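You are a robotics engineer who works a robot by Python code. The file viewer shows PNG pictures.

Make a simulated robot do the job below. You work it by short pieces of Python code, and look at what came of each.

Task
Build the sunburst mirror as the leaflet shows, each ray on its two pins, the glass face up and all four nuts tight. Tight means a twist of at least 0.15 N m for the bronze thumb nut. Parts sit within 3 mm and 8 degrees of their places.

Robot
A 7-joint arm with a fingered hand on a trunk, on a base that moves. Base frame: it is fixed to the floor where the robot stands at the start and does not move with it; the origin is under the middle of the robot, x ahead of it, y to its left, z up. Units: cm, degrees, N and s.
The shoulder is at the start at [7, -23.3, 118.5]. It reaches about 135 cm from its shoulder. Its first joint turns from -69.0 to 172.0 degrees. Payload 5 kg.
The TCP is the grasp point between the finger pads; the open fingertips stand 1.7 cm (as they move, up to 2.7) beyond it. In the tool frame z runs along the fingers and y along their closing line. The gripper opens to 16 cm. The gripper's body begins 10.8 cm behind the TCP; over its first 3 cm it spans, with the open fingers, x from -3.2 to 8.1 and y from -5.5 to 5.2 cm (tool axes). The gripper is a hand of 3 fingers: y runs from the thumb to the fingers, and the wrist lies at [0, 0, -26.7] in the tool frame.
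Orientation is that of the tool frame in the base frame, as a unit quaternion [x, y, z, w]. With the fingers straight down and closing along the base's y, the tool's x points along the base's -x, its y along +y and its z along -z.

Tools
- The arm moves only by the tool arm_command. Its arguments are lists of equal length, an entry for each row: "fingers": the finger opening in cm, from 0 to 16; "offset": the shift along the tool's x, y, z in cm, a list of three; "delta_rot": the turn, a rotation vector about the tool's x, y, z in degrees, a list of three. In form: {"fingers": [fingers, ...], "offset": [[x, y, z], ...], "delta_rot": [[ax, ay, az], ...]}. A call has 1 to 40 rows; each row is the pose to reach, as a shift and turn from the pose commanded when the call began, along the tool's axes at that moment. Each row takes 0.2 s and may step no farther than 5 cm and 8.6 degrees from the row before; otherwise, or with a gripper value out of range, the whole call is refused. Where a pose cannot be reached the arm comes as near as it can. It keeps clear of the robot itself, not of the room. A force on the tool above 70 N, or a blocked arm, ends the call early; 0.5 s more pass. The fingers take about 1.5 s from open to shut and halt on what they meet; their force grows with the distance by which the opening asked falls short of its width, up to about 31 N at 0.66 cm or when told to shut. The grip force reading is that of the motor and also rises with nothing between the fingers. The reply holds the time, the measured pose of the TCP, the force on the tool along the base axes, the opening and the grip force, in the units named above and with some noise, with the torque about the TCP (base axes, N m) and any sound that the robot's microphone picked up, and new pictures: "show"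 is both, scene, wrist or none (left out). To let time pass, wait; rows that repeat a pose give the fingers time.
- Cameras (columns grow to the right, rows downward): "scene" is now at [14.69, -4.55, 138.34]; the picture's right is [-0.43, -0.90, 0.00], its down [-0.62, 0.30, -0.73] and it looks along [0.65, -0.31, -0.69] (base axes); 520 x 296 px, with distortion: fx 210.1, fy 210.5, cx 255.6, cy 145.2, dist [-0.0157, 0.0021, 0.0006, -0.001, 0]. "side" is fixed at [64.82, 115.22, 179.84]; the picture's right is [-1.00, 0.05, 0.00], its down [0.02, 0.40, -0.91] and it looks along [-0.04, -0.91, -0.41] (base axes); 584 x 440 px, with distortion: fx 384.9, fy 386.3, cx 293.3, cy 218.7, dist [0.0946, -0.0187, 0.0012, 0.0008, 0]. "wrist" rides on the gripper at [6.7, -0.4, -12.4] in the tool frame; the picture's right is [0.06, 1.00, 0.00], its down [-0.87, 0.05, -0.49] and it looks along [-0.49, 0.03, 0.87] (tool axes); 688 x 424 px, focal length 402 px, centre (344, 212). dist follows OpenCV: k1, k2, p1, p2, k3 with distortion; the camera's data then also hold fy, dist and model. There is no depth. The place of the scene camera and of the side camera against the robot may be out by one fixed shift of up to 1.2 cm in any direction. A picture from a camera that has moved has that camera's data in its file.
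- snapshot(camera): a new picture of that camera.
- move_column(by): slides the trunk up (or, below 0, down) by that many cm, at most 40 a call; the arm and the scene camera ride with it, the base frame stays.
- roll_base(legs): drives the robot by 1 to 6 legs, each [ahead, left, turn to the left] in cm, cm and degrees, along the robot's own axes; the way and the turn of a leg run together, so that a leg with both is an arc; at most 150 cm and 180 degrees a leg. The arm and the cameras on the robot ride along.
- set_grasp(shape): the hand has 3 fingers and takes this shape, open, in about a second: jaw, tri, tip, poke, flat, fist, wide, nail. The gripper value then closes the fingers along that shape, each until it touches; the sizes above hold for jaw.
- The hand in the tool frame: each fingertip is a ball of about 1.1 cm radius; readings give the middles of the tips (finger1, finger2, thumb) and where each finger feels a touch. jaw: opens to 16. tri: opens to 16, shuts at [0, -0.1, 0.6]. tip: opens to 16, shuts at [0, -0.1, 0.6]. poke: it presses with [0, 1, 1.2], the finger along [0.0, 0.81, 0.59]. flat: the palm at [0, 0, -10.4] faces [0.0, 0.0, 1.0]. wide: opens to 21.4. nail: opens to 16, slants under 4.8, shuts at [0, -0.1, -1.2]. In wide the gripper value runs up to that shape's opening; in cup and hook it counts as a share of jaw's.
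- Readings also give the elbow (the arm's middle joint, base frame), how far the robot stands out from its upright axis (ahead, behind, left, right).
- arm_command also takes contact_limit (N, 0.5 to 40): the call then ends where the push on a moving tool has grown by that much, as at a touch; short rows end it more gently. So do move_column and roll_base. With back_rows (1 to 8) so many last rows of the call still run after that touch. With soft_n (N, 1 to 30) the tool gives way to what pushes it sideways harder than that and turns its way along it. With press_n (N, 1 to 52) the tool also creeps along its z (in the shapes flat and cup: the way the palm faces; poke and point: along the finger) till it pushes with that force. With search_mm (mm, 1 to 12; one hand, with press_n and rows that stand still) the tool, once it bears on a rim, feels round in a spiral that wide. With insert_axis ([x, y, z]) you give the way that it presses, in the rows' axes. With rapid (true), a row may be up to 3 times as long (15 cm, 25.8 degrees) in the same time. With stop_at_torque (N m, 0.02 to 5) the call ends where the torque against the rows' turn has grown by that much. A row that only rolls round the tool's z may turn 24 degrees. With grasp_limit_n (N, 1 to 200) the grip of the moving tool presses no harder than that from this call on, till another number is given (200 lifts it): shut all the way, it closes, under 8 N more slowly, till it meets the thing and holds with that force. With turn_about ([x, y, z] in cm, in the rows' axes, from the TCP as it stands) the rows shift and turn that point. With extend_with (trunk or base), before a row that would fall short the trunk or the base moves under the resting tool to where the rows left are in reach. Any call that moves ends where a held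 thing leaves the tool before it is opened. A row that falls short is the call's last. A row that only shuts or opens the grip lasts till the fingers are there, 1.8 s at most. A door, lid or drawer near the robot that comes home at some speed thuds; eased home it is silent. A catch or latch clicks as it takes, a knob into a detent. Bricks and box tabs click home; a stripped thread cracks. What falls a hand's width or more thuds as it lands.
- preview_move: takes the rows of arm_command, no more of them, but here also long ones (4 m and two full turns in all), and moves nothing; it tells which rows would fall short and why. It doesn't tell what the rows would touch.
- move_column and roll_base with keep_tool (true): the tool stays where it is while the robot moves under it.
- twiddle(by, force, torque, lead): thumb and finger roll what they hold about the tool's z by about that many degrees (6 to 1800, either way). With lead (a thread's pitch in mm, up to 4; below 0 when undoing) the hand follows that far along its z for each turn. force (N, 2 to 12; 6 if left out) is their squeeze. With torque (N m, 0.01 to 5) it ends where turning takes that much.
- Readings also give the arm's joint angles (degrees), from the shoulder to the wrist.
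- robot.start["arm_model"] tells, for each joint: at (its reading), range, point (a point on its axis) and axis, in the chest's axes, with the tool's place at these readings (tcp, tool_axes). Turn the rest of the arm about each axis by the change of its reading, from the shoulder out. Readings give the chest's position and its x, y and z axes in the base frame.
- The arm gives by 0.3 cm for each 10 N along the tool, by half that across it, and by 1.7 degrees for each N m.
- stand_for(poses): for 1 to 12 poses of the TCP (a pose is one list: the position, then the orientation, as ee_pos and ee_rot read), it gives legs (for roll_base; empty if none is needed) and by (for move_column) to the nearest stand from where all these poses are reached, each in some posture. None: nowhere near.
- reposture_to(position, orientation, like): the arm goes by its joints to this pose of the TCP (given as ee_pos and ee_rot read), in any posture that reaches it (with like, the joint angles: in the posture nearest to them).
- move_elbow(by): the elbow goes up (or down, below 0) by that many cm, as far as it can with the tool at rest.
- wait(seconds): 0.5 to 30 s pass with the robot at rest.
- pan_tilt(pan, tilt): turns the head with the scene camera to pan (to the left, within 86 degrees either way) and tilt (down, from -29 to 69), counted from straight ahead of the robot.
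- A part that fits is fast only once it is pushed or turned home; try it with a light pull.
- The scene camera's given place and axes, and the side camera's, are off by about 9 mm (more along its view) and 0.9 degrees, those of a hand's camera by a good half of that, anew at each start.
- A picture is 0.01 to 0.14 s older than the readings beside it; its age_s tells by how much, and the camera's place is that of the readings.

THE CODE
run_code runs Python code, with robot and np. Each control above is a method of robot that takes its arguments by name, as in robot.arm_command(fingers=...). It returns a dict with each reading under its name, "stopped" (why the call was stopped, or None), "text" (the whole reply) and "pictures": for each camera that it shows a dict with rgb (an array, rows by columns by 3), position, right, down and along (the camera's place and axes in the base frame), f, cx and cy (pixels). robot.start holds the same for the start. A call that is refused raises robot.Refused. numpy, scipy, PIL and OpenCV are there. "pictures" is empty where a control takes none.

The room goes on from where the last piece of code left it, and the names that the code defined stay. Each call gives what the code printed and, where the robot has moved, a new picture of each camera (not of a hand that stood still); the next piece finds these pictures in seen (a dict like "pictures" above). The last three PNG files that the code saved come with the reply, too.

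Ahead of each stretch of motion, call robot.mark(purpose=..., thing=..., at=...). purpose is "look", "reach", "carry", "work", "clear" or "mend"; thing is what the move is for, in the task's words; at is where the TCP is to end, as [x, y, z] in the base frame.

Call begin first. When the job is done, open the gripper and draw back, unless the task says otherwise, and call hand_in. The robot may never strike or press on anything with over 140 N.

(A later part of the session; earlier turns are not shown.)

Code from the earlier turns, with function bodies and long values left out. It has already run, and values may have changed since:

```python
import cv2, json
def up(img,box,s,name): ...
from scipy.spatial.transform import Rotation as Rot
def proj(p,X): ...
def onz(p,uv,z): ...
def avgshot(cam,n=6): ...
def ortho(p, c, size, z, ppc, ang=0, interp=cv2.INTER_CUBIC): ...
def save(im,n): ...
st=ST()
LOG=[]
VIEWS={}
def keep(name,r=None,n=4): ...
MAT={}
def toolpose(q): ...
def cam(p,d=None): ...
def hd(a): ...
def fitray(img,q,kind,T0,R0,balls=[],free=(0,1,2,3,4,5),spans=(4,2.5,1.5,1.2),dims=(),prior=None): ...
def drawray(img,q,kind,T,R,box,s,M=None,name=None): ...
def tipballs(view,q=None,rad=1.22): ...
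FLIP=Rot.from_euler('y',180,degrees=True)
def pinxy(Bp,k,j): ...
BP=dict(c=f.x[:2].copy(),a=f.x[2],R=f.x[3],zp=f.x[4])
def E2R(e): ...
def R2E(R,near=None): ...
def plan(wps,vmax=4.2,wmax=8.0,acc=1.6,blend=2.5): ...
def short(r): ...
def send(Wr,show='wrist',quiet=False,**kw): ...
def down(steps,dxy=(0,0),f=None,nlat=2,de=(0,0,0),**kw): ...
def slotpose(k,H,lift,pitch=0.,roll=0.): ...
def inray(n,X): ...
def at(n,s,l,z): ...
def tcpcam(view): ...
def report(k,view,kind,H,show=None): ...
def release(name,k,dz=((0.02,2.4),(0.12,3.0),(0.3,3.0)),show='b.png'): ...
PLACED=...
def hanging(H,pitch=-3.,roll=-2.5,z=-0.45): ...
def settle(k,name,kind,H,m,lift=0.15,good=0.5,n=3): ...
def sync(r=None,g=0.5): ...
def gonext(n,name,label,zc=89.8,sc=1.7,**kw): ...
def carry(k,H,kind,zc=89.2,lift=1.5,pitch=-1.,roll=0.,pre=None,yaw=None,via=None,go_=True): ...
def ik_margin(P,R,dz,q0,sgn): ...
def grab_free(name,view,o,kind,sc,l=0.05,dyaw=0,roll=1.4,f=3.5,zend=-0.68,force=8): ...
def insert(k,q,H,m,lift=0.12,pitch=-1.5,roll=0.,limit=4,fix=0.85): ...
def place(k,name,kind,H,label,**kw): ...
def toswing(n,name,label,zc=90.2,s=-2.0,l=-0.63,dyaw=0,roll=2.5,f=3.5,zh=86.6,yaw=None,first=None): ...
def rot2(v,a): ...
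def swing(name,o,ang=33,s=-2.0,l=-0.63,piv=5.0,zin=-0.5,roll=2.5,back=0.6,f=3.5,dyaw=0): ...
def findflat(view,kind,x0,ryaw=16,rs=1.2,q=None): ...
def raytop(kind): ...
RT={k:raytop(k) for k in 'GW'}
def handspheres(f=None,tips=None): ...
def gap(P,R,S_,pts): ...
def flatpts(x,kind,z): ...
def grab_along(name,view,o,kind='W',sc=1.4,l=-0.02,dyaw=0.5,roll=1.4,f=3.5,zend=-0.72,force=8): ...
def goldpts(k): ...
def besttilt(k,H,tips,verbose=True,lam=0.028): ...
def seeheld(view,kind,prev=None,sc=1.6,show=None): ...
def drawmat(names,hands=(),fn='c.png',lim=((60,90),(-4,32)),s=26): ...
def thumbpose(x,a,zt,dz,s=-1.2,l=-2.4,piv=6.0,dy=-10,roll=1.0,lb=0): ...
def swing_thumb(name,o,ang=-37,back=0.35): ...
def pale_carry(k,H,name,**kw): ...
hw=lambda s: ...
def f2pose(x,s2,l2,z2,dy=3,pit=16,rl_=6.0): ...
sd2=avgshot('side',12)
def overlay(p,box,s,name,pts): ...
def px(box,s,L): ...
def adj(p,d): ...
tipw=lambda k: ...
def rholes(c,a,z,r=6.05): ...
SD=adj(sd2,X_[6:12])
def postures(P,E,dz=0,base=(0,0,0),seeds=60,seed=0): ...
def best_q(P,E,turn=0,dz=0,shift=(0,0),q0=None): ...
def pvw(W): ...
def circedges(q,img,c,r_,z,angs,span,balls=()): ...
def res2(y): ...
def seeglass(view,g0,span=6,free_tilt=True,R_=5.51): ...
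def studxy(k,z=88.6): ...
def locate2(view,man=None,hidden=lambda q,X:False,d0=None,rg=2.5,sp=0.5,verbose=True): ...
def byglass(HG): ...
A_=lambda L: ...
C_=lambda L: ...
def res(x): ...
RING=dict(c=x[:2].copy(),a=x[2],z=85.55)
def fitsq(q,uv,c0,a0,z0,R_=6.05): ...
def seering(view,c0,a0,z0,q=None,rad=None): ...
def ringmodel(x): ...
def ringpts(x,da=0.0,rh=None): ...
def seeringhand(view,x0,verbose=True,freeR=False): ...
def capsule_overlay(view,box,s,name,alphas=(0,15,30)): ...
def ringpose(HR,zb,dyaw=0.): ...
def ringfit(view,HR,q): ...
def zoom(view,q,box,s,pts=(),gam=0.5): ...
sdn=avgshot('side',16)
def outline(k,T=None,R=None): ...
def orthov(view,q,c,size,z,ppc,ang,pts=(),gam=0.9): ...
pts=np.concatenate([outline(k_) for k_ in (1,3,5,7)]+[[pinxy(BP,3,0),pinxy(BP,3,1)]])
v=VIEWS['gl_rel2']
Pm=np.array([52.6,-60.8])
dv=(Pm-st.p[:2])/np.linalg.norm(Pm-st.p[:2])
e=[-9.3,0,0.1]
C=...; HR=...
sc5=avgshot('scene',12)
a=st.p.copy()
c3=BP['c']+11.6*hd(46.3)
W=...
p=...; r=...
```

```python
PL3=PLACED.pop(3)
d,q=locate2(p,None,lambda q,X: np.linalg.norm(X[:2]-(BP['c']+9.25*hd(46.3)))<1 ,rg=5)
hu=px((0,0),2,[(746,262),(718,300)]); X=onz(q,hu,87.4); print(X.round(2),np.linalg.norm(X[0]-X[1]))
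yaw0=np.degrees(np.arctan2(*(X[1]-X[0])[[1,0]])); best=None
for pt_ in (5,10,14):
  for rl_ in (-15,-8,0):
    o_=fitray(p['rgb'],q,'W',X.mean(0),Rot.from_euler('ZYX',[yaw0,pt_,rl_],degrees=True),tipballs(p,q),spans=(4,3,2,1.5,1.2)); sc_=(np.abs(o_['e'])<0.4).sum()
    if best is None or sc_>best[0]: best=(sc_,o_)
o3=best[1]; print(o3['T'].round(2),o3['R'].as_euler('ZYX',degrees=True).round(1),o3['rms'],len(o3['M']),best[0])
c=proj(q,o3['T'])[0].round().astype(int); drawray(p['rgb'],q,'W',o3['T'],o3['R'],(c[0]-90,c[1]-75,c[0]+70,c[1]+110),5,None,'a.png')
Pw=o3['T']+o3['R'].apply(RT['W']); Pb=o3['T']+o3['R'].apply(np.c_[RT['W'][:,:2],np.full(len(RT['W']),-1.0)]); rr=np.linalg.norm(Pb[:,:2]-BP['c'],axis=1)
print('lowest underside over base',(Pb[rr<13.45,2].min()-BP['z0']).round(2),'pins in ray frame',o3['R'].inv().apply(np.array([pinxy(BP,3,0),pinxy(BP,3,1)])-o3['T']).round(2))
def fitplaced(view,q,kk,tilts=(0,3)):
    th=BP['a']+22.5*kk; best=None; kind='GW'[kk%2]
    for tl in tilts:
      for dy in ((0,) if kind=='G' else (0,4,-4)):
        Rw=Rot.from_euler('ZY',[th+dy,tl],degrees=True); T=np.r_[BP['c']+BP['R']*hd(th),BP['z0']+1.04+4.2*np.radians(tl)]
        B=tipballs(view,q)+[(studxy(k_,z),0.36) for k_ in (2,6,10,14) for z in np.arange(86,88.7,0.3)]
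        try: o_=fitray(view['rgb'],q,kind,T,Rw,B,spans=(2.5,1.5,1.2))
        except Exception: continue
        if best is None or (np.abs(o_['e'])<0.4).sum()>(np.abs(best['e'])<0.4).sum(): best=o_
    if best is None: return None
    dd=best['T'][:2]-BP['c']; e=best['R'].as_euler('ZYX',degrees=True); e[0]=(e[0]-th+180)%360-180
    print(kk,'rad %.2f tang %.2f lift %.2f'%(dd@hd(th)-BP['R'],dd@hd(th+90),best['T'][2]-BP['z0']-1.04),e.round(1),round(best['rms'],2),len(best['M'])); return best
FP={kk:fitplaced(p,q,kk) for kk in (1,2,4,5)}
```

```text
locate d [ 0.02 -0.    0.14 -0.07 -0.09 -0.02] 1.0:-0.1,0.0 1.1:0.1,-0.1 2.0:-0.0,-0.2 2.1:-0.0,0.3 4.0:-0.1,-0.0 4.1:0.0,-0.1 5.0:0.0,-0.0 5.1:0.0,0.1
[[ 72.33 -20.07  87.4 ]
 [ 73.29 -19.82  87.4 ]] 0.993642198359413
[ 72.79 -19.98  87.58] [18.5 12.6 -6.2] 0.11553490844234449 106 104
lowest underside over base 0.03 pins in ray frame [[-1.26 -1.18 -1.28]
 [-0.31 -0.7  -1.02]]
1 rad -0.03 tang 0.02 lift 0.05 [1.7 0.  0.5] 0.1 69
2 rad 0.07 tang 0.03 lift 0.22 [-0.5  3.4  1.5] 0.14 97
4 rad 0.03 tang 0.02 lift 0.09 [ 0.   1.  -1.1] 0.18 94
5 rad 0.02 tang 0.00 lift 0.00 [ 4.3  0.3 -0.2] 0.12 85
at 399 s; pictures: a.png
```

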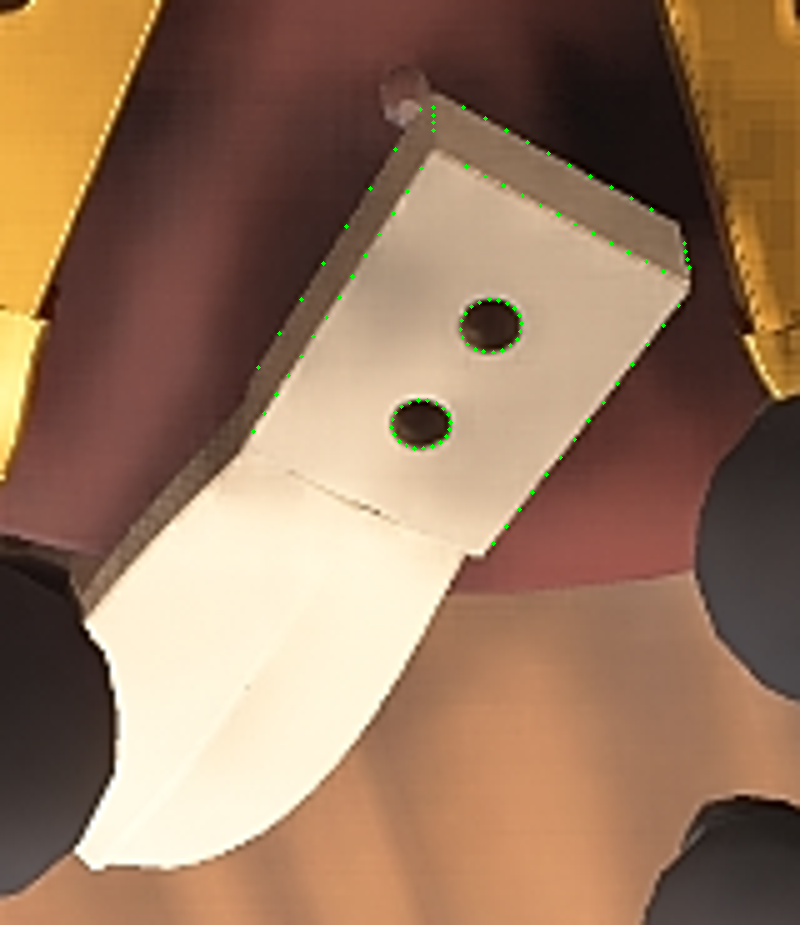

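```python
def nails(f):
    out=[]
    for i,t in enumerate([[1.5,f/2+1.03,-1.17],[-1.5,f/2+1.03,-1.17],[0,-f/2-1.2,-1.32]]):
        sg=1 if i<2 else -1
        for xx in (-0.6,0,0.6):
            for u,w in ((0.8,1.0),(0.3,1.12),(-0.2,1.15)): out.append([t[0]+xx,t[1]-sg*u,t[2]+w+(0.08 if i==2 else 0),0.1,i])
    return np.array(out)
gp2=FP[2]['T']+FP[2]['R'].apply(RT['G']); gp4=FP[4]['T']+FP[4]['R'].apply(RT['G']); gpts=np.r_[gp2,gp4]
print('tip gap to gold 2',np.linalg.norm(Pw[:,None]-gp2[None],axis=2).min().round(2))
def graspin(o_,sc,l,dz,dyaw=0,dp=0,dr=0):
    Rh=o_['R']*Rot.from_euler('ZYX',[dyaw,dp,dr],degrees=True); e=Rh.as_euler('ZYX',degrees=True); return o_['T']+o_['R'].apply([sc,l,dz]),e
print(R2E(E2R([18.5,12.6,-6.2]),18),E2R([18.5,12.6,-6.2]).apply([[-1,0,0],[0,1,0]]).round(3),o3['R'].apply([[1,0,0],[0,1,0]]).round(3))
for f_ in (3.2,3.5):
  S2=np.r_[handspheres(f_),nails(f_)]
  for sc in (1.2,1.5,1.8):
    for dz in (-0.45,-0.6):
      for dp,dr in ((0,1.4),(0,-2),(-5,1.4),(-5,-2)):
        P,e=graspin(o3,sc,0.05,dz,0,dp,dr); Rr=E2R(e); N_=P+Rr.apply(nails(f_)[:,:3])
        print(f_,sc,dz,dp,dr,'gold',gap(P,Rr,S2,gpts),'own',gap(P,Rr,S2,Pw),'nail z',np.round([N_[nails(f_)[:,4]==i,2].min() for i in range(3)],2))
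```

```text
tip gap to gold 2 1.32
[18.5 12.6 -6.2] [[ 0.925  0.31  -0.218]
 [-0.338  0.935 -0.105]] [[ 0.925  0.31  -0.219]
 [-0.338  0.935 -0.105]]
3.2 1.2 -0.45 0 1.4 gold [0.23 0.99 0.12] own [0.57 0.34 0.62] nail z [86.87 86.21 87.07]
3.2 1.2 -0.45 0 -2 gold [-0.06  0.73  0.3 ] own [0.56 0.36 0.59] nail z [86.7  86.05 87.21]
3.2 1.2 -0.45 -5 1.4 gold [0.11 1.   0.17] own [0.51 0.37 0.61] nail z [86.79 86.39 87.12]
3.2 1.2 -0.45 -5 -2 gold [-0.18  0.74  0.32] own [0.52 0.35 0.6 ] nail z [86.62 86.22 87.27]
3.2 1.2 -0.6 0 1.4 gold [ 0.09  0.86 -0.02] own [0.5  0.37 0.62] nail z [86.72 86.06 86.92]
3.2 1.2 -0.6 0 -2 gold [-0.2   0.61  0.15] own [0.51 0.43 0.61] nail z [86.56 85.9  87.07]
3.2 1.2 -0.6 -5 1.4 gold [-0.03  0.87  0.03] own [0.45 0.34 0.62] nail z [86.64 86.24 86.98]
3.2 1.2 -0.6 -5 -2 gold [-0.32  0.61  0.2 ] own [0.48 0.36 0.6 ] nail z [86.48 86.08 87.12]
3.2 1.5 -0.45 0 1.4 gold [0.24 1.16 0.09] own [0.57 0.3  0.59] nail z [86.8  86.14 87.  ]
3.2 1.5 -0.45 0 -2 gold [-0.05  0.92  0.25] own [0.56 0.32 0.57] nail z [86.64 85.98 87.15]
3.2 1.5 -0.45 -5 1.4 gold [0.09 1.14 0.14] own [0.51 0.34 0.59] nail z [86.72 86.32 87.06]
3.2 1.5 -0.45 -5 -2 gold [-0.19  0.9   0.29] own [0.52 0.32 0.57] nail z [86.56 86.16 87.2 ]
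3.2 1.5 -0.6 0 1.4 gold [ 0.1   1.05 -0.01] own [0.5  0.32 0.63] nail z [86.65 86.   86.86]
3.2 1.5 -0.6 0 -2 gold [-0.2   0.82  0.11] own [0.51 0.38 0.58] nail z [86.49 85.83 87.  ]
3.2 1.5 -0.6 -5 1.4 gold [-0.04  1.02  0.02] own [0.45 0.31 0.61] nail z [86.58 86.18 86.91]
3.2 1.5 -0.6 -5 -2 gold [-0.32  0.79  0.17] own [0.48 0.32 0.57] nail z [86.41 86.01 87.06]
3.2 1.8 -0.45 0 1.4 gold [0.25 1.35 0.05] own [0.57 0.26 0.54] nail z [86.73 86.08 86.94]
3.2 1.8 -0.45 0 -2 gold [-0.06  1.14  0.22] own [0.56 0.28 0.52] nail z [86.57 85.91 87.08]
3.2 1.8 -0.45 -5 1.4 gold [0.12 1.32 0.1 ] own [0.51 0.31 0.54] nail z [86.66 86.26 86.99]
3.2 1.8 -0.45 -5 -2 gold [-0.19  1.1   0.27] own [0.52 0.28 0.54] nail z [86.49 86.09 87.14]
3.2 1.8 -0.6 0 1.4 gold [ 0.11  1.25 -0.03] own [0.5  0.28 0.58] nail z [86.59 85.93 86.79]
3.2 1.8 -0.6 0 -2 gold [-0.21  1.04  0.07] own [0.51 0.34 0.53] nail z [86.43 85.77 86.94]
3.2 1.8 -0.6 -5 1.4 gold [-0.03  1.21 -0.02] own [0.45 0.26 0.57] nail z [86.51 86.11 86.84]
3.2 1.8 -0.6 -5 -2 gold [-0.33  1.    0.12] own [0.48 0.27 0.53] nail z [86.35 85.95 86.99]
3.5 1.2 -0.45 0 1.4 gold [0.17 0.94 0.1 ] own [0.7  0.49 0.76] nail z [86.85 86.2  87.08]
3.5 1.2 -0.45 0 -2 gold [-0.1   0.7   0.28] own [0.7  0.51 0.74] nail z [86.68 86.02 87.23]
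3.5 1.2 -0.45 -5 1.4 gold [0.03 0.95 0.1 ] own [0.65 0.51 0.76] nail z [86.78 86.38 87.13]
3.5 1.2 -0.45 -5 -2 gold [-0.21  0.7   0.28] own [0.66 0.5  0.75] nail z [86.6  86.2  87.29]
3.5 1.2 -0.6 0 1.4 gold [ 0.05  0.83 -0.03] own [0.64 0.51 0.76] nail z [86.71 86.05 86.94]
3.5 1.2 -0.6 0 -2 gold [-0.24  0.58  0.13] own [0.65 0.56 0.75] nail z [86.54 85.88 87.09]
3.5 1.2 -0.6 -5 1.4 gold [-0.07  0.83 -0.03] own [0.6  0.49 0.76] nail z [86.63 86.23 86.99]
3.5 1.2 -0.6 -5 -2 gold [-0.36  0.58  0.14] own [0.62 0.5  0.75] nail z [86.46 86.06 87.14]
3.5 1.5 -0.45 0 1.4 gold [0.19 1.12 0.07] own [0.7  0.44 0.74] nail z [86.79 86.13 87.02]
3.5 1.5 -0.45 0 -2 gold [-0.11  0.89  0.23] own [0.7  0.46 0.72] nail z [86.62 85.96 87.17]
3.5 1.5 -0.45 -5 1.4 gold [0.03 1.1  0.07] own [0.65 0.48 0.74] nail z [86.71 86.31 87.07]
3.5 1.5 -0.45 -5 -2 gold [-0.24  0.87  0.25] own [0.66 0.46 0.72] nail z [86.54 86.14 87.22]
3.5 1.5 -0.6 0 1.4 gold [ 0.05  1.01 -0.03] own [0.64 0.46 0.77] nail z [86.64 85.99 86.87]
3.5 1.5 -0.6 0 -2 gold [-0.25  0.78  0.1 ] own [0.65 0.51 0.73] nail z [86.47 85.81 87.02]
3.5 1.5 -0.6 -5 1.4 gold [-0.08  0.99 -0.03] own [0.6  0.45 0.76] nail z [86.57 86.17 86.92]
3.5 1.5 -0.6 -5 -2 gold [-0.38  0.76  0.1 ] own [0.62 0.46 0.72] nail z [86.39 85.99 87.08]
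3.5 1.8 -0.45 0 1.4 gold [0.2  1.32 0.02] own [0.7  0.41 0.69] nail z [86.72 86.07 86.95]
3.5 1.8 -0.45 0 -2 gold [-0.1   1.1   0.16] own [0.7  0.43 0.67] nail z [86.55 85.89 87.1 ]
3.5 1.8 -0.45 -5 1.4 gold [0.06 1.28 0.05] own [0.65 0.45 0.69] nail z [86.65 86.25 87.  ]
3.5 1.8 -0.45 -5 -2 gold [-0.24  1.06  0.21] own [0.66 0.42 0.68] nail z [86.47 86.07 87.16]
3.5 1.8 -0.6 0 1.4 gold [ 0.07  1.22 -0.03] own [0.64 0.43 0.72] nail z [86.58 85.92 86.81]
3.5 1.8 -0.6 0 -2 gold [-0.25  1.01  0.04] own [0.65 0.48 0.68] nail z [86.4  85.75 86.96]
3.5 1.8 -0.6 -5 1.4 gold [-0.07  1.18 -0.04] own [0.6  0.41 0.71] nail z [86.5  86.1  86.86]
3.5 1.8 -0.6 -5 -2 gold [-0.38  0.96  0.08] own [0.62 0.42 0.68] nail z [86.33 85.93 87.01]
at 399 s; pictures: none, as the robot has not moved
```

```python
P0,R0=toolpose(q); e0=R2E(R0,st.e[0])
Pa,ea=graspin(o3,1.65,0.05,1.2,0,0,1.0)
W=plan([(*(st.p+Pa-P0),*(st.e+ea-e0),3.2)],acc=1.0,wmax=7)
if pvw(W):
    r=send(W); p=keep('m3_b',n=4); d,q=locate2(p,None,lambda q,X: np.linalg.norm(X[:2]-(BP['c']+9.25*hd(46.3)))<1 ,rg=5)
    o3b=fitray(p['rgb'],q,'W',o3['T'],o3['R'],tipballs(p,q),spans=(4,3,2,1.5,1.2)); print(o3b['T'].round(2),o3b['R'].as_euler('ZYX',degrees=True).round(1),o3b['rms'])
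    P0,R0=toolpose(q); print(o3b['R'].inv().apply(P0-o3b['T']).round(2),R2E(R0,18).round(1))
```

```text
preview: every row is in reach
t 400.8 pos [74.48, -18.96, 88.47] E [18.41 12.98 -5.37] F [0.5, -0.3, 0.5] T [0.0, 0.03, 0.0] open 3.29 gf 0.1 q7 31.6 | stop: None
    cmd [ 74.54 -19.19  88.43] [18.33 12.96 -5.34] tips [[1.62, 2.74, -1.21], [-1.49, 2.71, -1.2], [-0.02, -2.82, -1.27]] touch None 
locate d [ 0.05  0.08  0.15 -0.09 -0.08 -0.13] 0.0:-0.1,-0.0 0.1:0.1,-0.1 1.0:-0.0,0.1 1.1:0.0,-0.1 2.0:0.0,0.1 2.1:-0.0,0.1 4.0:-0.0,-0.1 4.1:-0.0,-0.0
[ 72.79 -19.98  87.57] [18.6 13.1 -6. ] 0.17708561945424253
[1.58 0.28 1.19] [18.6 13.  -5.3]
at 401 s; pictures: scene, wrist, side
```

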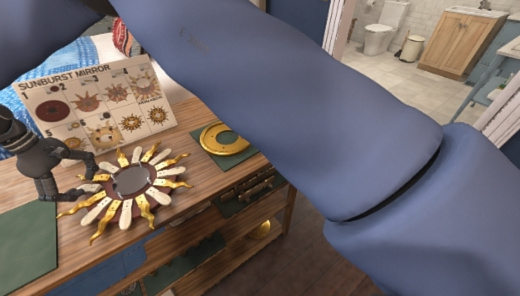

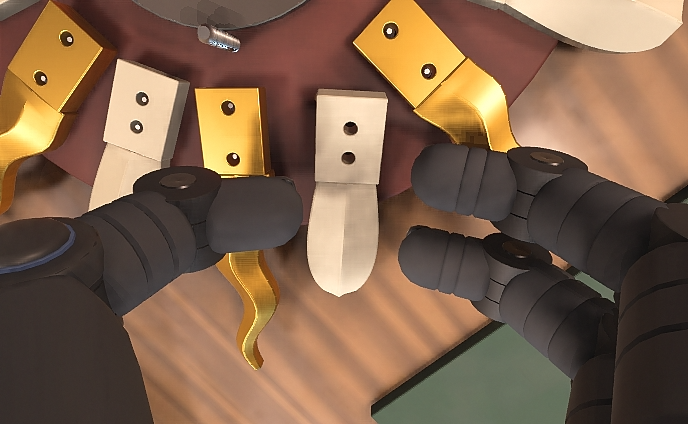

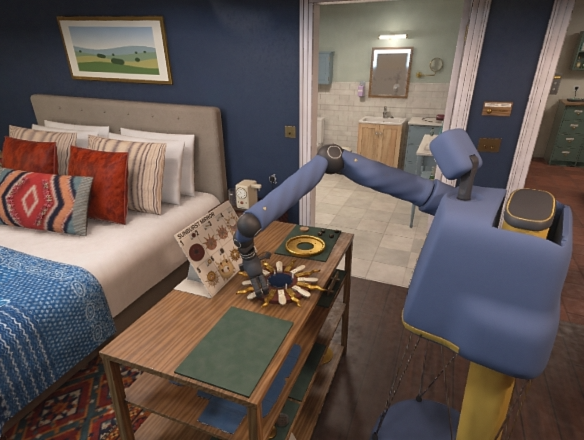

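```python
W=[]
for dz in (0.85,0.45,0.05,-0.25,-0.45,-0.57):
    Pn,_=graspin(o3b,1.68,0.1,dz); W.append([*(st.p+Pn-P0),*st.e,3.2])
r=send(W,contact_limit=3.5)
p=keep('m3_c',n=3); H=seeheld(p,'W',dict(T=np.array([1.68,-0.1,-0.55]),R=FLIP))
```

```text
t 402.5 pos [74.32, -19.5, 86.68] E [18.65 12.97 -5.23] F [-0.6, -0.3, -0.4] T [0.01, -0.07, -0.04] open 3.29 gf 0.0 q7 32.1 | stop: None
    cmd [ 74.38 -19.64  86.71] [18.33 12.96 -5.34] tips [[1.62, 2.74, -1.21], [-1.49, 2.71, -1.2], [-0.02, -2.82, -1.27]] touch None 
held T [ 1.66 -0.04 -0.6 ] yaw,pitch,roll [ 0.1 -0.1 -0.4] rms 0.23 98
at 402 s; pictures: scene, wrist, side
```

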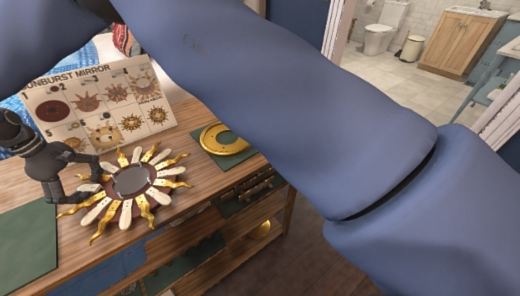

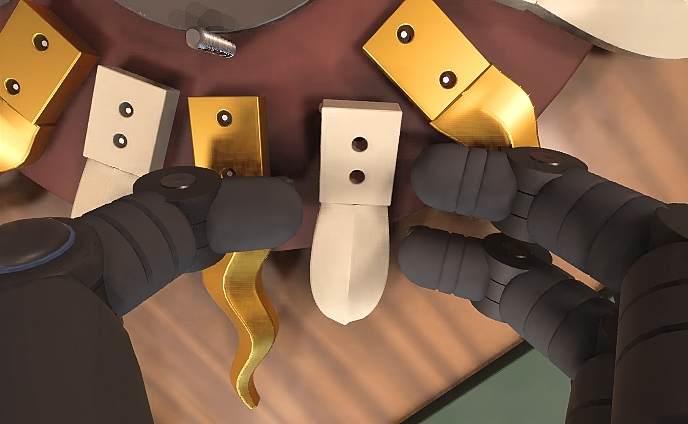

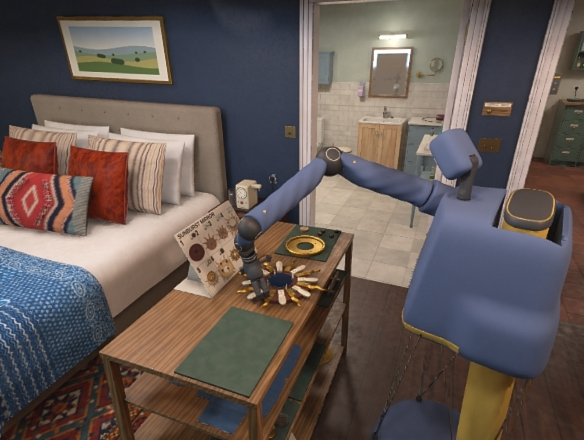

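```python
r=send([[*st.p,*st.e,0]],grasp_limit_n=8); p=keep('m3_shut',n=3); H=seeheld(p,'W',H)
```

```text
t 403.9 pos [74.33, -19.51, 86.72] E [18.65 12.97 -5.23] F [0.8, -0.7, 1.9] T [-0.03, 0.03, -0.01] open 1.83 gf 7.7 q7 32.0 | stop: None
    cmd [ 74.38 -19.64  86.71] [18.33 12.96 -5.34] tips [[1.47, 1.79, -1.15], [-1.56, 1.91, -1.2], [-0.03, -2.27, -1.28]] touch [[1.52, 1.05, -0.68], [-2.11, 1.21, -0.23], [-0.57, -1.49, -0.33]] 
held T [ 1.66 -0.22 -0.58] yaw,pitch,roll [-1.6 -0.3 -0.9] rms 0.19 88
at 404 s; pictures: scene, wrist, side
```

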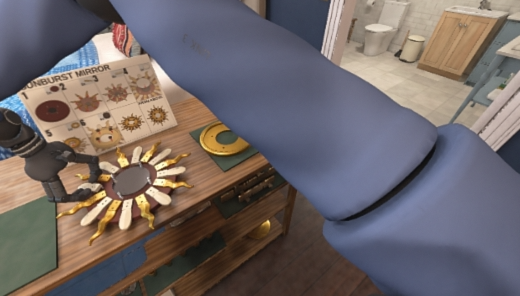

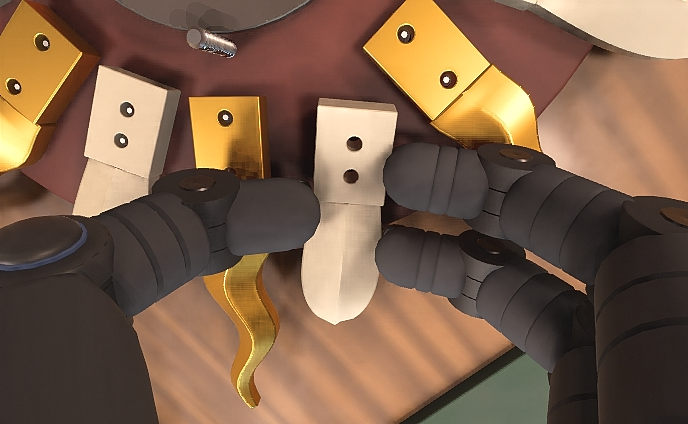

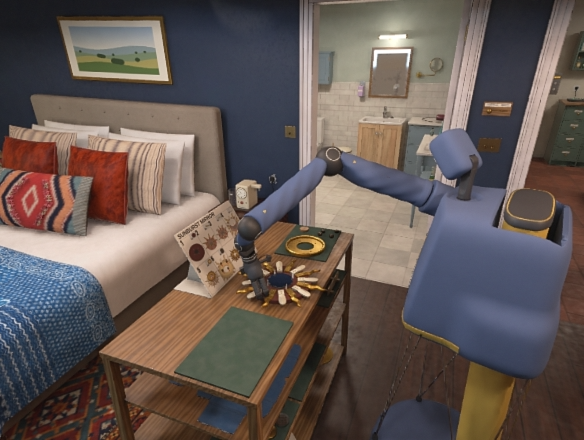

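```python
k=3; robot.mark(purpose='mend',thing='pale ray',at=[73.3,-20.0,86.7])
sync(); Hh=hanging(H,pitch=-2.5,roll=-2.8,z=-0.45); Pn,Rn=slotpose(k,Hh,1.55,-3.5,-2.8); en=R2E(Rn,46)
W=plan([(*st.p[:2],st.p[2]+1.5,*st.e,0),(*(0.4*st.p[:2]+0.6*Pn[:2]),88.5,*(0.4*st.e+0.6*en),0),(*Pn,*en,0)],acc=0.7,blend=0.7,wmax=6.5)
print(W.round(1))
if pvw(W):
    r=send(W); p=keep('m3_hover'); H,q,m,ee=report(k,p,'W',Hh,'a.png')
```

```text
[[ 74.3 -19.5  87.   18.5  13.   -5.3   0. ]
 [ 74.3 -19.5  88.   18.6  12.9  -5.3   0. ]
 [ 74.2 -19.5  88.3  20.8  11.9  -4.9   0. ]
 [ 74.1 -19.6  88.3  23.8  10.4  -4.3   0. ]
 [ 73.9 -19.6  88.4  27.7   8.6  -3.6   0. ]
 [ 73.7 -19.7  88.4  32.4   6.4  -2.8   0. ]
 [ 73.5 -19.8  88.4  37.2   4.1  -2.    0. ]
 [ 73.4 -19.8  88.3  41.1   2.3  -1.3   0. ]
 [ 73.2 -19.9  88.1  44.1   0.8  -0.7   0. ]
 [ 73.1 -19.9  88.   46.2  -0.2  -0.3   0. ]
 [ 73.1 -19.9  87.9  47.5  -0.8  -0.1   0. ]
 [ 73.1 -19.9  87.9  48.   -1.   -0.    0. ]]
preview: every row is in reach
t 406.6 pos [73.01, -19.97, 87.76] E [47.65 -1.14 -0.25] F [-0.6, 0.5, -0.1] T [0.0, -0.01, -0.02] open 1.75 gf 8.2 q7 14.8 | stop: None
    cmd [ 73.06 -19.93  87.9 ] [47.97 -1.   -0.03] tips [[1.52, 1.7, -1.2], [-1.56, 1.91, -1.2], [-0.03, -2.27, -1.28]] touch [[1.83, 1.04, -0.36], [-2.13, 1.19, -0.19], [-0.55, -1.48, -0.35]] 
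held T [ 1.67 -0.23 -0.44] yaw,pitch,roll [-1.4 -2.5 -1.8] rms 0.27 88
locate d [-0.02  0.07  0.07 -0.11 -0.12 -0.01] T2.0:0.0,0.0 T2.1:-0.1,-0.1 T4.0:-0.0,0.1 T5.0:0.0,-0.1 T5.1:0.0,0.1 T1.0:-0.1,-0.0 T1.1:0.1,0.1
MISFIT rad/tang/lift [[-0.25, 0.02, 1.34], [-0.25, 0.02, 1.41]] ypr [ 0.  -3.6 -1.9]
at 407 s; pictures: scene, wrist, side, a.png
```

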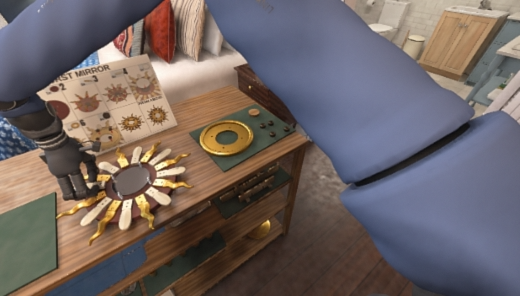

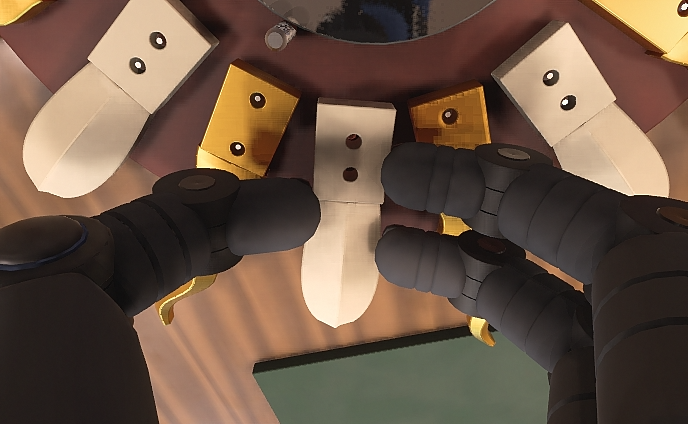

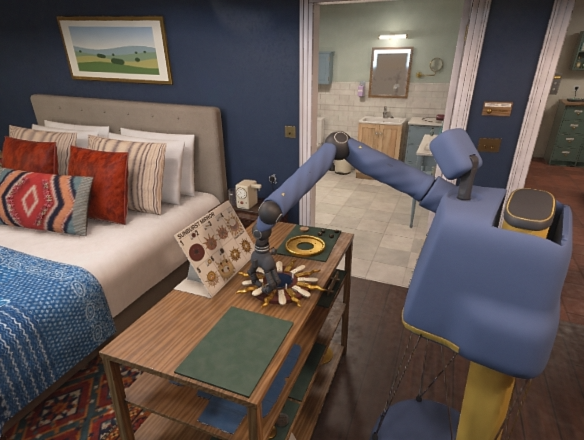

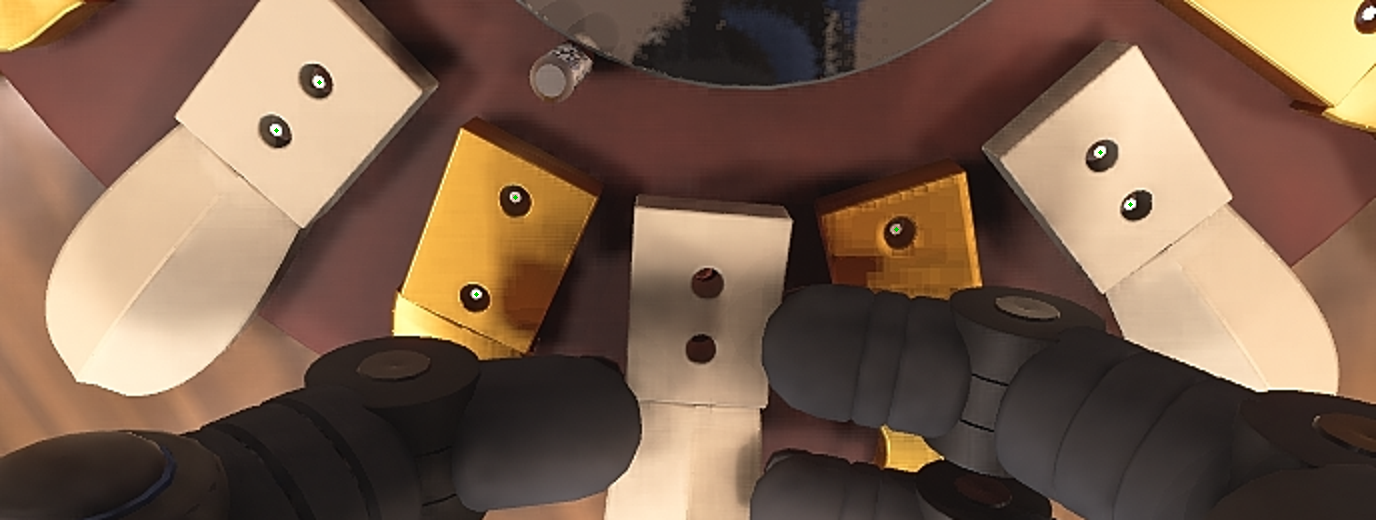

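```python
r=insert(k,q,H,m,lift=0.33,pitch=-3.8,roll=-2.0,limit=4.5)
p=keep('m3_down'); H,q,m,ee=report(k,p,'W',H,'a.png')
```

```text
t 408.5 pos [73.08, -19.7, 86.84] E [47.65 -1.14 -0.25] F [0.3, -1.5, 1.6] T [-0.01, 0.02, 0.01] open 1.75 gf 7.7 q7 14.9 | stop: None
    cmd [ 73.25 -19.76  86.86] [47.96 -1.18 -0.09] tips [[1.52, 1.7, -1.2], [-1.56, 1.91, -1.2], [-0.03, -2.27, -1.28]] touch [[1.82, 1.06, -0.39], [-2.11, 1.21, -0.24], [-0.64, -1.47, -0.28]] 
held T [ 1.67 -0.25 -0.44] yaw,pitch,roll [-1.  -2.7 -2. ] rms 0.23 86
  tracked T [ 1.67 -0.25 -0.44] [-1.  -2.7 -2. ] rms 0.24 86
locate d [-0.01  0.07  0.04  0.01 -0.17 -0.03] T2.0:0.0,-0.0 T2.1:0.0,-0.1 T4.0:-0.1,0.1 T5.0:-0.1,0.1 T5.1:0.2,-0.1 T1.0:-0.1,0.1 T1.1:0.1,-0.1
MISFIT rad/tang/lift [[0.05, 0.02, 0.4], [0.04, 0.02, 0.48]] ypr [ 0.3 -3.8 -2.2]
at 409 s; pictures: scene, wrist, side, a.png
```

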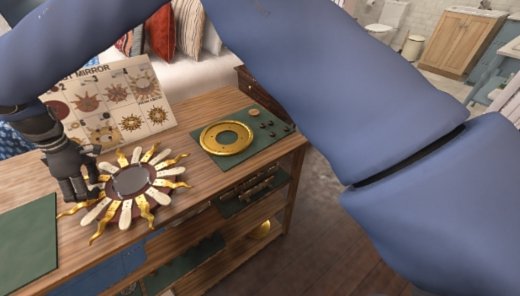

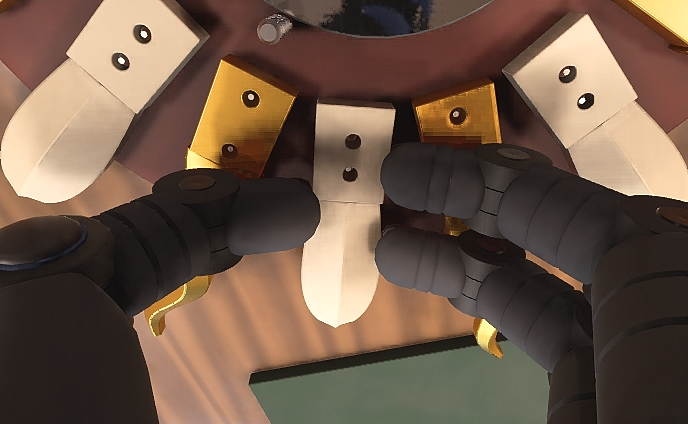

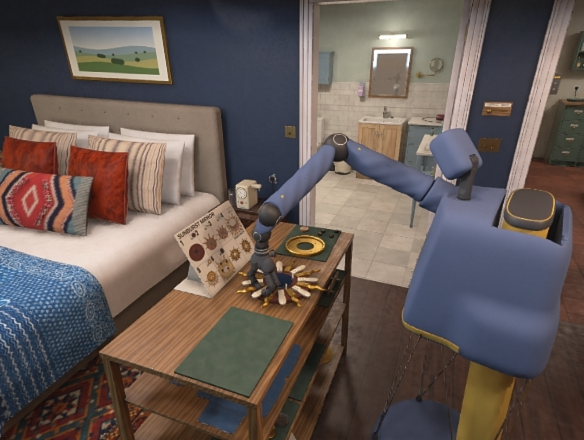

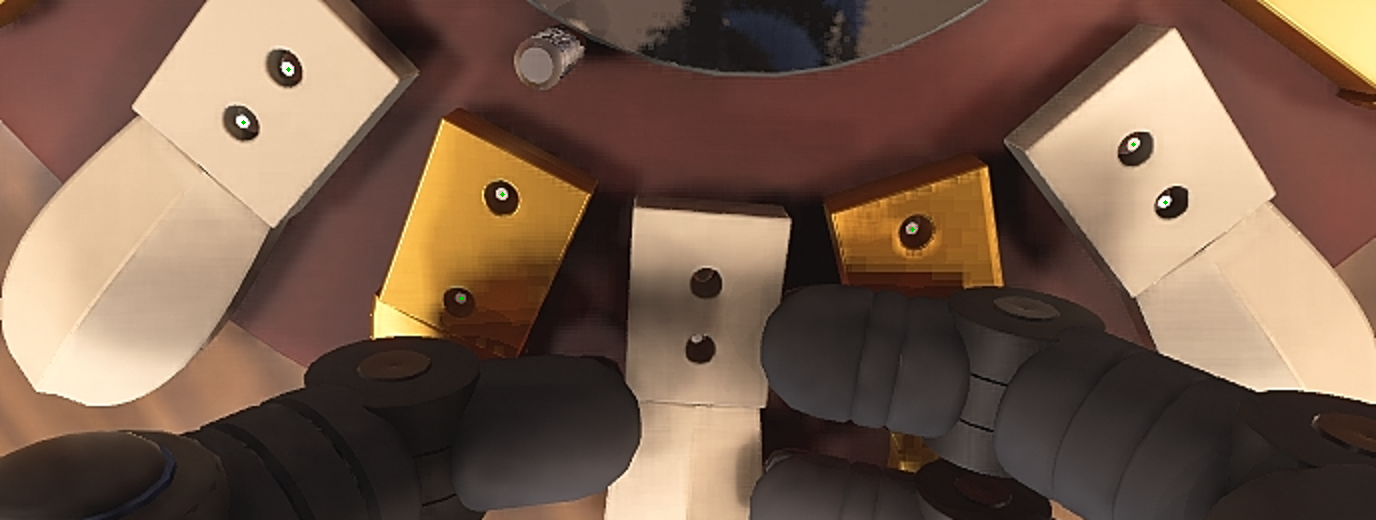

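```python
robot.mark(purpose='clear',thing='pale ray',at=[*map(float,st.p[:2]),87.3])
o=release('m3_rel',3,dz=((0.0,2.3),(0.2,2.8),(0.55,3.0)))
p=VIEWS['m3_rel']; q=cam(p,p['d']); FP={kk:fitplaced(p,q,kk) for kk in (1,2,3,4,5)}
v=VIEWS['gl_rel2']; qq=cam(v,v['d']); print('after glass:'); _=[fitplaced(v,qq,kk) for kk in (6,10,11,12,13,14,15,0)]
v=VIEWS['m3_b']; qq=cam(v,v['d']); print('later:'); _=[fitplaced(v,qq,kk) for kk in (0,1,2,4)]
```

```text
t 410.0 pos [73.07, -19.79, 87.32] E [47.65 -1.14 -0.25] F [0.3, 0.4, -0.4] T [0.01, -0.01, 0.0] open 3.0 gf 0.0 q7 14.9 | stop: None
    cmd [ 73.25 -19.76  87.41] [47.96 -1.18 -0.09] tips [[1.45, 2.62, -1.2], [-1.46, 2.44, -1.23], [-0.03, -2.63, -1.3]] touch None 
locate d [ 0.02  0.07  0.07 -0.08 -0.04  0.02] T2.0:-0.0,-0.1 T2.1:-0.0,0.0 T4.0:-0.0,-0.1 T5.0:-0.1,0.0 T5.1:0.1,0.1 T1.0:-0.0,0.0 T1.1:0.1,0.1
slot 3 radial 0.02 tang 0.01 lift 0.14 ypr [ 0.8  0.4 -0.6] rms 0.2 96
1 rad -0.03 tang 0.02 lift 0.03 [ 1.9 -0.2  0.4] 0.14 85
2 rad 0.03 tang 0.03 lift 0.04 [-0.6  0.8  0.9] 0.27 96
3 rad 0.02 tang 0.01 lift 0.06 [ 0.8  0.4 -0.6] 0.2 96
4 rad 0.01 tang 0.02 lift 0.14 [ 0.   1.3 -1.3] 0.21 60
5 rad 0.02 tang 0.00 lift 0.02 [ 4.2 -0.2 -0.5] 0.14 104
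after glass:
6 rad 0.02 tang -0.05 lift -0.15 [-1.1  0.2 -1.1] 0.18 49
10 rad -0.40 tang -0.73 lift 2.23 [ 0.8 -1.1  0.4] 0.07 16
11 rad 0.04 tang 0.00 lift 0.01 [ 1.5 -0.5  0.3] 0.15 106
12 rad 0.00 tang -0.05 lift 0.08 [-0.2 -0.7  0.8] 0.28 43
13 rad 0.05 tang 0.06 lift -0.03 [ 0.1 -0.3 -0.1] 0.13 85
14 rad 0.03 tang 0.00 lift 0.26 [0.4 3.2 0. ] 0.22 99
15 rad 0.03 tang -0.01 lift -0.01 [-1.8 -0.3  0.7] 0.15 106
0 rad -0.04 tang 0.01 lift 0.07 [ 0.6  0.2 -1. ] 0.21 98
later:
0 rad 0.02 tang -0.00 lift -0.01 [ 0.1  0.6 -1. ] 0.14 92
1 rad -0.02 tang -0.00 lift -0.02 [ 1.8  0.2 -0.1] 0.16 106
2 rad 0.08 tang 0.01 lift 0.14 [-0.2  2.1 -0.2] 0.23 86
4 rad 0.04 tang 0.03 lift -0.01 [-0.  -0.7  0.7] 0.12 74
at 410 s; pictures: scene, wrist, side, b.png
```

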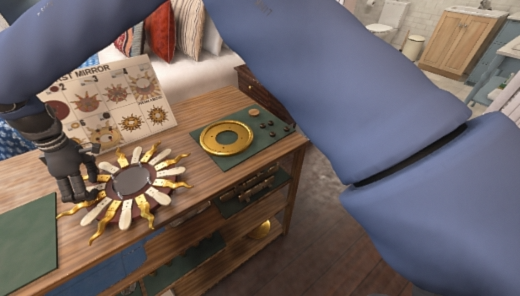

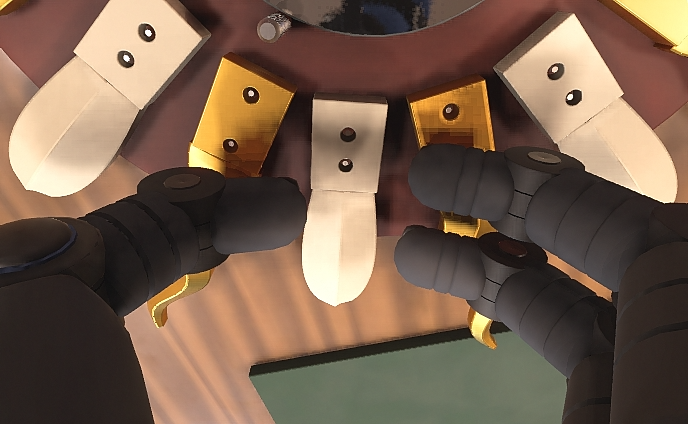

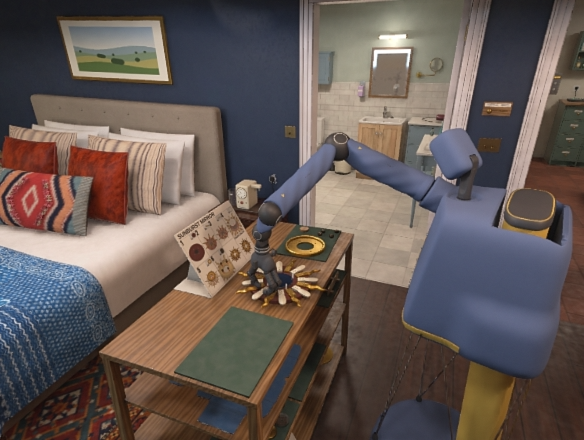

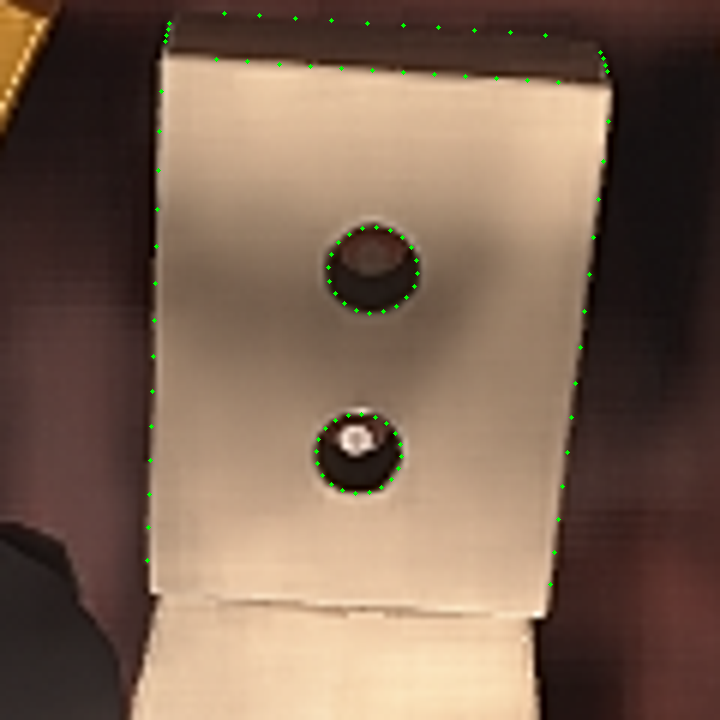

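```python
def worldpts(kk,o_=None):
    if o_ is not None: return o_['T']+o_['R'].apply(RT['GW'[kk%2]])
    pl=PLACED[kk]; return pl['R'].apply(RT['GW'[kk%2]])+np.r_[pl['T'][:2],BP['z0']+1.04]
x5=np.r_[FP[5]['T'][:2],FP[5]['R'].as_euler('ZYX',degrees=True)[0]]; z5=BP['z0']+1.04
oth=np.concatenate([worldpts(kk) for kk in (3,4,6,7)]); own=worldpts(5,FP[5]); S2=np.r_[handspheres(3.3),nails(3.3)]; res=[]
for s2 in (5.0,5.5,6.0):
  for dy in (-15,-8,0,8):
    for pit in (0,6,12):
      for rl_ in (2,-2,-6):
        E=np.array([x5[2]+dy,pit,rl_]); Rr=E2R(E); P=at(x5,s2,hw(s2)+1.05,z5+0.5)-Rr.apply([-1.5,2.68,-1.17])
        g=np.minimum(gap(P,Rr,S2,oth),gap(P-0.65*np.r_[hd(x5[2]+90),0],Rr,S2,oth)); g2=gap(P,Rr,S2,own); zn=(P+Rr.apply(nails(3.3)[:,:3])); inb=np.linalg.norm(zn[:,:2]-BP['c'],axis=1)<13.6
        res.append((round(min(g.min(),g2[0]-0.4,g2[2]),2),s2,dy,pit,rl_,g.tolist(),g2.tolist(),round(zn[inb,2].min(),2) if inb.any() else None))
for a in sorted(res,key=lambda a:-a[0])[:8]: print(a)
for a in sorted([a for a in res if a[3]<=6],key=lambda a:-a[0])[:5]: print(a)
```

```text
(np.float64(0.06), 6.0, -8, 12, -2, [0.07, 0.38, 0.06], [0.47, 0.09, 0.53], np.float64(86.72))
(np.float64(-0.02), 5.5, -8, 12, -2, [0.06, 0.08, -0.02], [0.61, 0.19, 0.45], np.float64(86.68))
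(np.float64(-0.04), 6.0, -8, 12, -6, [-0.04, 0.22, 0.61], [0.44, 0.02, 0.72], np.float64(86.71))
(np.float64(-0.07), 5.5, -8, 12, -6, [-0.06, -0.07, 0.5], [0.57, 0.11, 0.64], np.float64(86.71))
(np.float64(-0.07), 6.0, -15, 12, -2, [-0.02, 0.49, -0.07], [0.77, 0.17, 0.31], np.float64(86.68))
(np.float64(-0.11), 5.5, 0, 12, -2, [0.16, -0.09, 0.11], [0.29, 0.07, 0.6], np.float64(86.72))
(np.float64(-0.11), 6.0, -15, 12, -6, [-0.11, 0.36, 0.44], [0.73, 0.09, 0.55], np.float64(86.71))
(np.float64(-0.13), 5.5, -15, 12, -6, [-0.13, 0.09, 0.36], [0.88, 0.13, 0.5], np.float64(86.71))
(np.float64(-0.2), 5.5, 0, 6, -2, [-0.13, -0.11, -0.04], [0.2, 0.13, 0.59], np.float64(86.45))
(np.float64(-0.21), 6.0, -8, 6, -2, [-0.21, 0.34, -0.09], [0.38, 0.14, 0.48], np.float64(86.45))
(np.float64(-0.24), 5.5, -8, 6, -2, [-0.24, 0.05, -0.19], [0.56, 0.2, 0.43], np.float64(86.45))
(np.float64(-0.27), 5.0, 0, 6, -2, [-0.14, -0.27, -0.09], [0.34, 0.17, 0.54], np.float64(86.45))
(np.float64(-0.28), 5.0, -8, 6, -2, [-0.26, -0.18, -0.28], [0.69, 0.22, 0.43], np.float64(86.31))
at 410 s; pictures: none, as the robot has not moved
```

```python
def openspheres(f):
    S=[]
    for i,t in enumerate([[1.5,f/2+1.05,0.62],[-1.5,f/2+1.05,0.62],[0,-f/2-1.2,0.5]]):
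        sg=1 if i<2 else -1
        for u in np.linspace(0,2.4,9): S.append([t[0],t[1]+sg*0.17*u,t[2]-u,1.15+0.05*u,i])
        for xx in (-0.6,0.6): S.append([t[0]+xx,t[1]+sg*0.6,t[2]+1.1,0.12,i])
    return np.array(S)
S3=openspheres(12.3); oth=np.concatenate([worldpts(kk) for kk in (1,2,3,4,6,7)])
for s1 in (5.0,5.4,5.8):
  for dy in (-12,-4,4):
    E=np.array([x5[2]+dy,0,-4]); Rr=E2R(E); P=at(x5,s1,hw(s1)+1.1+0.22,86.85)-Rr.apply([1.5,7.2,0.62])
    print(s1,dy,gap(P,Rr,S3,oth),gap(P-0.7*np.r_[hd(x5[2]+90),0],Rr,S3,oth),gap(P,Rr,S3,own),P.round(2))
v=VIEWS['m3_a']; qq=cam(v,v['d']); save(orthov(v,qq,at(x5,3,0,0)[:2],(8,12),86.6,70,x5[2],outline(5,FP[5]['T'],FP[5]['R'])),'a.png')
```

```text
5.0 -12 [-0.23  2.03  0.99] [0.42 2.49 1.16] [0.2  0.63 9.07] [ 69.51 -13.34  87.97]
5.0 -4 [-0.23  1.69  2.7 ] [0.42 2.25 2.84] [0.2  0.99 9.13] [ 69.35 -12.33  87.97]
5.0 4 [-0.23  1.28  2.27] [0.41 1.96 2.91] [0.2  1.32 9.17] [ 69.04 -11.36  87.97]
5.4 -12 [-0.03  2.14  1.29] [0.58 2.81 1.47] [0.2  0.86 9.09] [ 69.52 -12.93  87.97]
5.4 -4 [-0.03  1.75  2.76] [0.58 2.41 3.21] [0.2 1.2 9.2] [ 69.35 -11.93  87.97]
5.4 4 [-0.03  1.35  2.31] [0.57 2.01 2.95] [0.2  1.53 9.29] [ 69.05 -10.96  87.97]
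5.8 -12 [0.24 2.24 1.62] [0.81 2.91 1.8 ] [0.19 1.13 9.14] [ 69.54 -12.53  87.97]
5.8 -4 [0.24 1.86 2.7 ] [0.8  2.52 3.33] [0.19 1.43 9.3 ] [ 69.37 -11.53  87.97]
5.8 4 [0.24 1.46 2.38] [0.8  2.12 3.02] [0.19 1.73 9.44] [ 69.07 -10.56  87.97]
at 410 s; pictures: a.png
```

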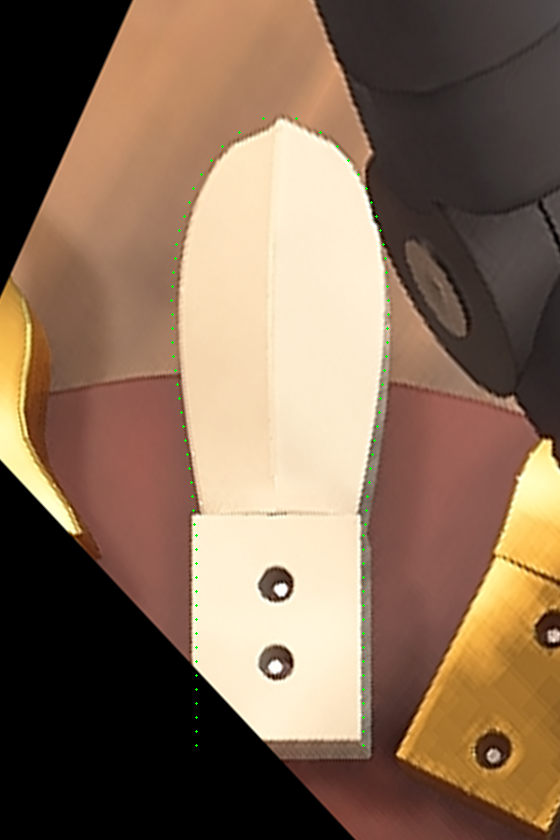

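```python
def lcontact(s1,dyaw,rad=1.08):
    O=outline(5,np.zeros(3),Rot.from_euler('z',dyaw,degrees=True)); O=O[O[:,1]>-0.3]; ds=O[:,0]-s1; m_=np.abs(ds)<rad
    return (O[m_,1]-0.03+np.sqrt(rad**2-ds[m_]**2)).max()
s1=6.2; lc0=lcontact(s1,0); lc1=lcontact(s1,-4.2); print(lc0,lc1)
E5=np.array([x5[2]-12,0,-4]); f1=np.array([1.5,7.2,0.62])
def p5(l,z): return at(x5,s1,l,z)-E2R(E5).apply(f1)
print(gap(p5(lc0+0.3,86.75),E2R(E5),S3,oth),gap(p5(lc0+0.3,86.75),E2R(E5),S3,own))
robot.mark(purpose='mend',thing='pale ray',at=[*map(float,p5(lc1,86.75))])
sync(); Pn=p5(lc0+0.3,88.7)
W=plan([(*st.p[:2],90.6,*st.e,3.4),(*(0.5*(st.p[:2]+Pn[:2])),91.6,66,0,-2,8.5),(*Pn[:2],91.0,*E5,12.3),(*Pn,*E5,12.3)],acc=1.5,blend=1.2,wmax=8.4)
if pvw(W):
    r=send(np.r_[W,W[-1:]]); p=keep('m5_a',n=4); d,q=locate2(p,None,rg=5); o5=fitplaced(p,q,5); P0,R0=toolpose(q); t1=P0+R0.apply(r['fingertips'][0]); MAT['W9']=x5; print(inray('W9',t1),t1[2])
```

```text
2.376246987947435 1.9840359439955217
[0.52 2.38 1.93] [0.2  1.37 9.2 ]
preview: every row is in reach
t 412.3 pos [69.57, -12.02, 89.81] E [83.27 -0.14 -3.81] F [0.5, 0.2, 0.3] T [0.02, -0.01, -0.02] open 12.0 gf 0.0 q7 -8.4 | stop: None
    cmd [ 69.58 -12.12  89.82] [83.51  0.   -4.  ] tips [[1.52, 7.1, 0.6], [-1.46, 7.07, 0.81], [0.03, -7.33, 0.49]] touch None 
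Traceback (most recent call last):
  File "code168", line 12, in <module>
    r=send(np.r_[W,W[-1:]]); p=keep('m5_a',n=4); d,q=locate2(p,None,rg=5); o5=fitplaced(p,q,5); P0,R0=toolpose(q); t1=P0+R0.apply(r['fingertips'][0]); MAT['W9']=x5; print(inray('W9',t1),t1[2])
                                                     ~~~~~~~^^^^^^^^^^^^^
  File "code134", line 17, in locate2
    d=least_squares(lambda x:np.r_[(proj(cam(view,x),X)-UV).ravel()/0.3,prior(x)],d,loss='soft_l1',f_scale=1.2).x
      ~~~~~~~~~~~~~^^^^^^^^^^^^^^^^^^^^^^^^^^^^^^^^^^^^^^^^^^^^^^^^^^^^^^^^^^^^^^^^^^^^^^^^^^^^^^^^^^^^^^^^^^^^
  File "code134", line 17, in <lambda>
    d=least_squares(lambda x:np.r_[(proj(cam(view,x),X)-UV).ravel()/0.3,prior(x)],d,loss='soft_l1',f_scale=1.2).x
                                    ~~~~^^^^^^^^^^^^^^^
  File "code2", line 9, in proj
    Y=(X-p['position'])@Rc(p).T
       ~^~~~~~~~~~~~~~
ValueError: operands could not be broadcast together with shapes (1,0) (3,)
at 412 s; pictures: scene, wrist, side
```

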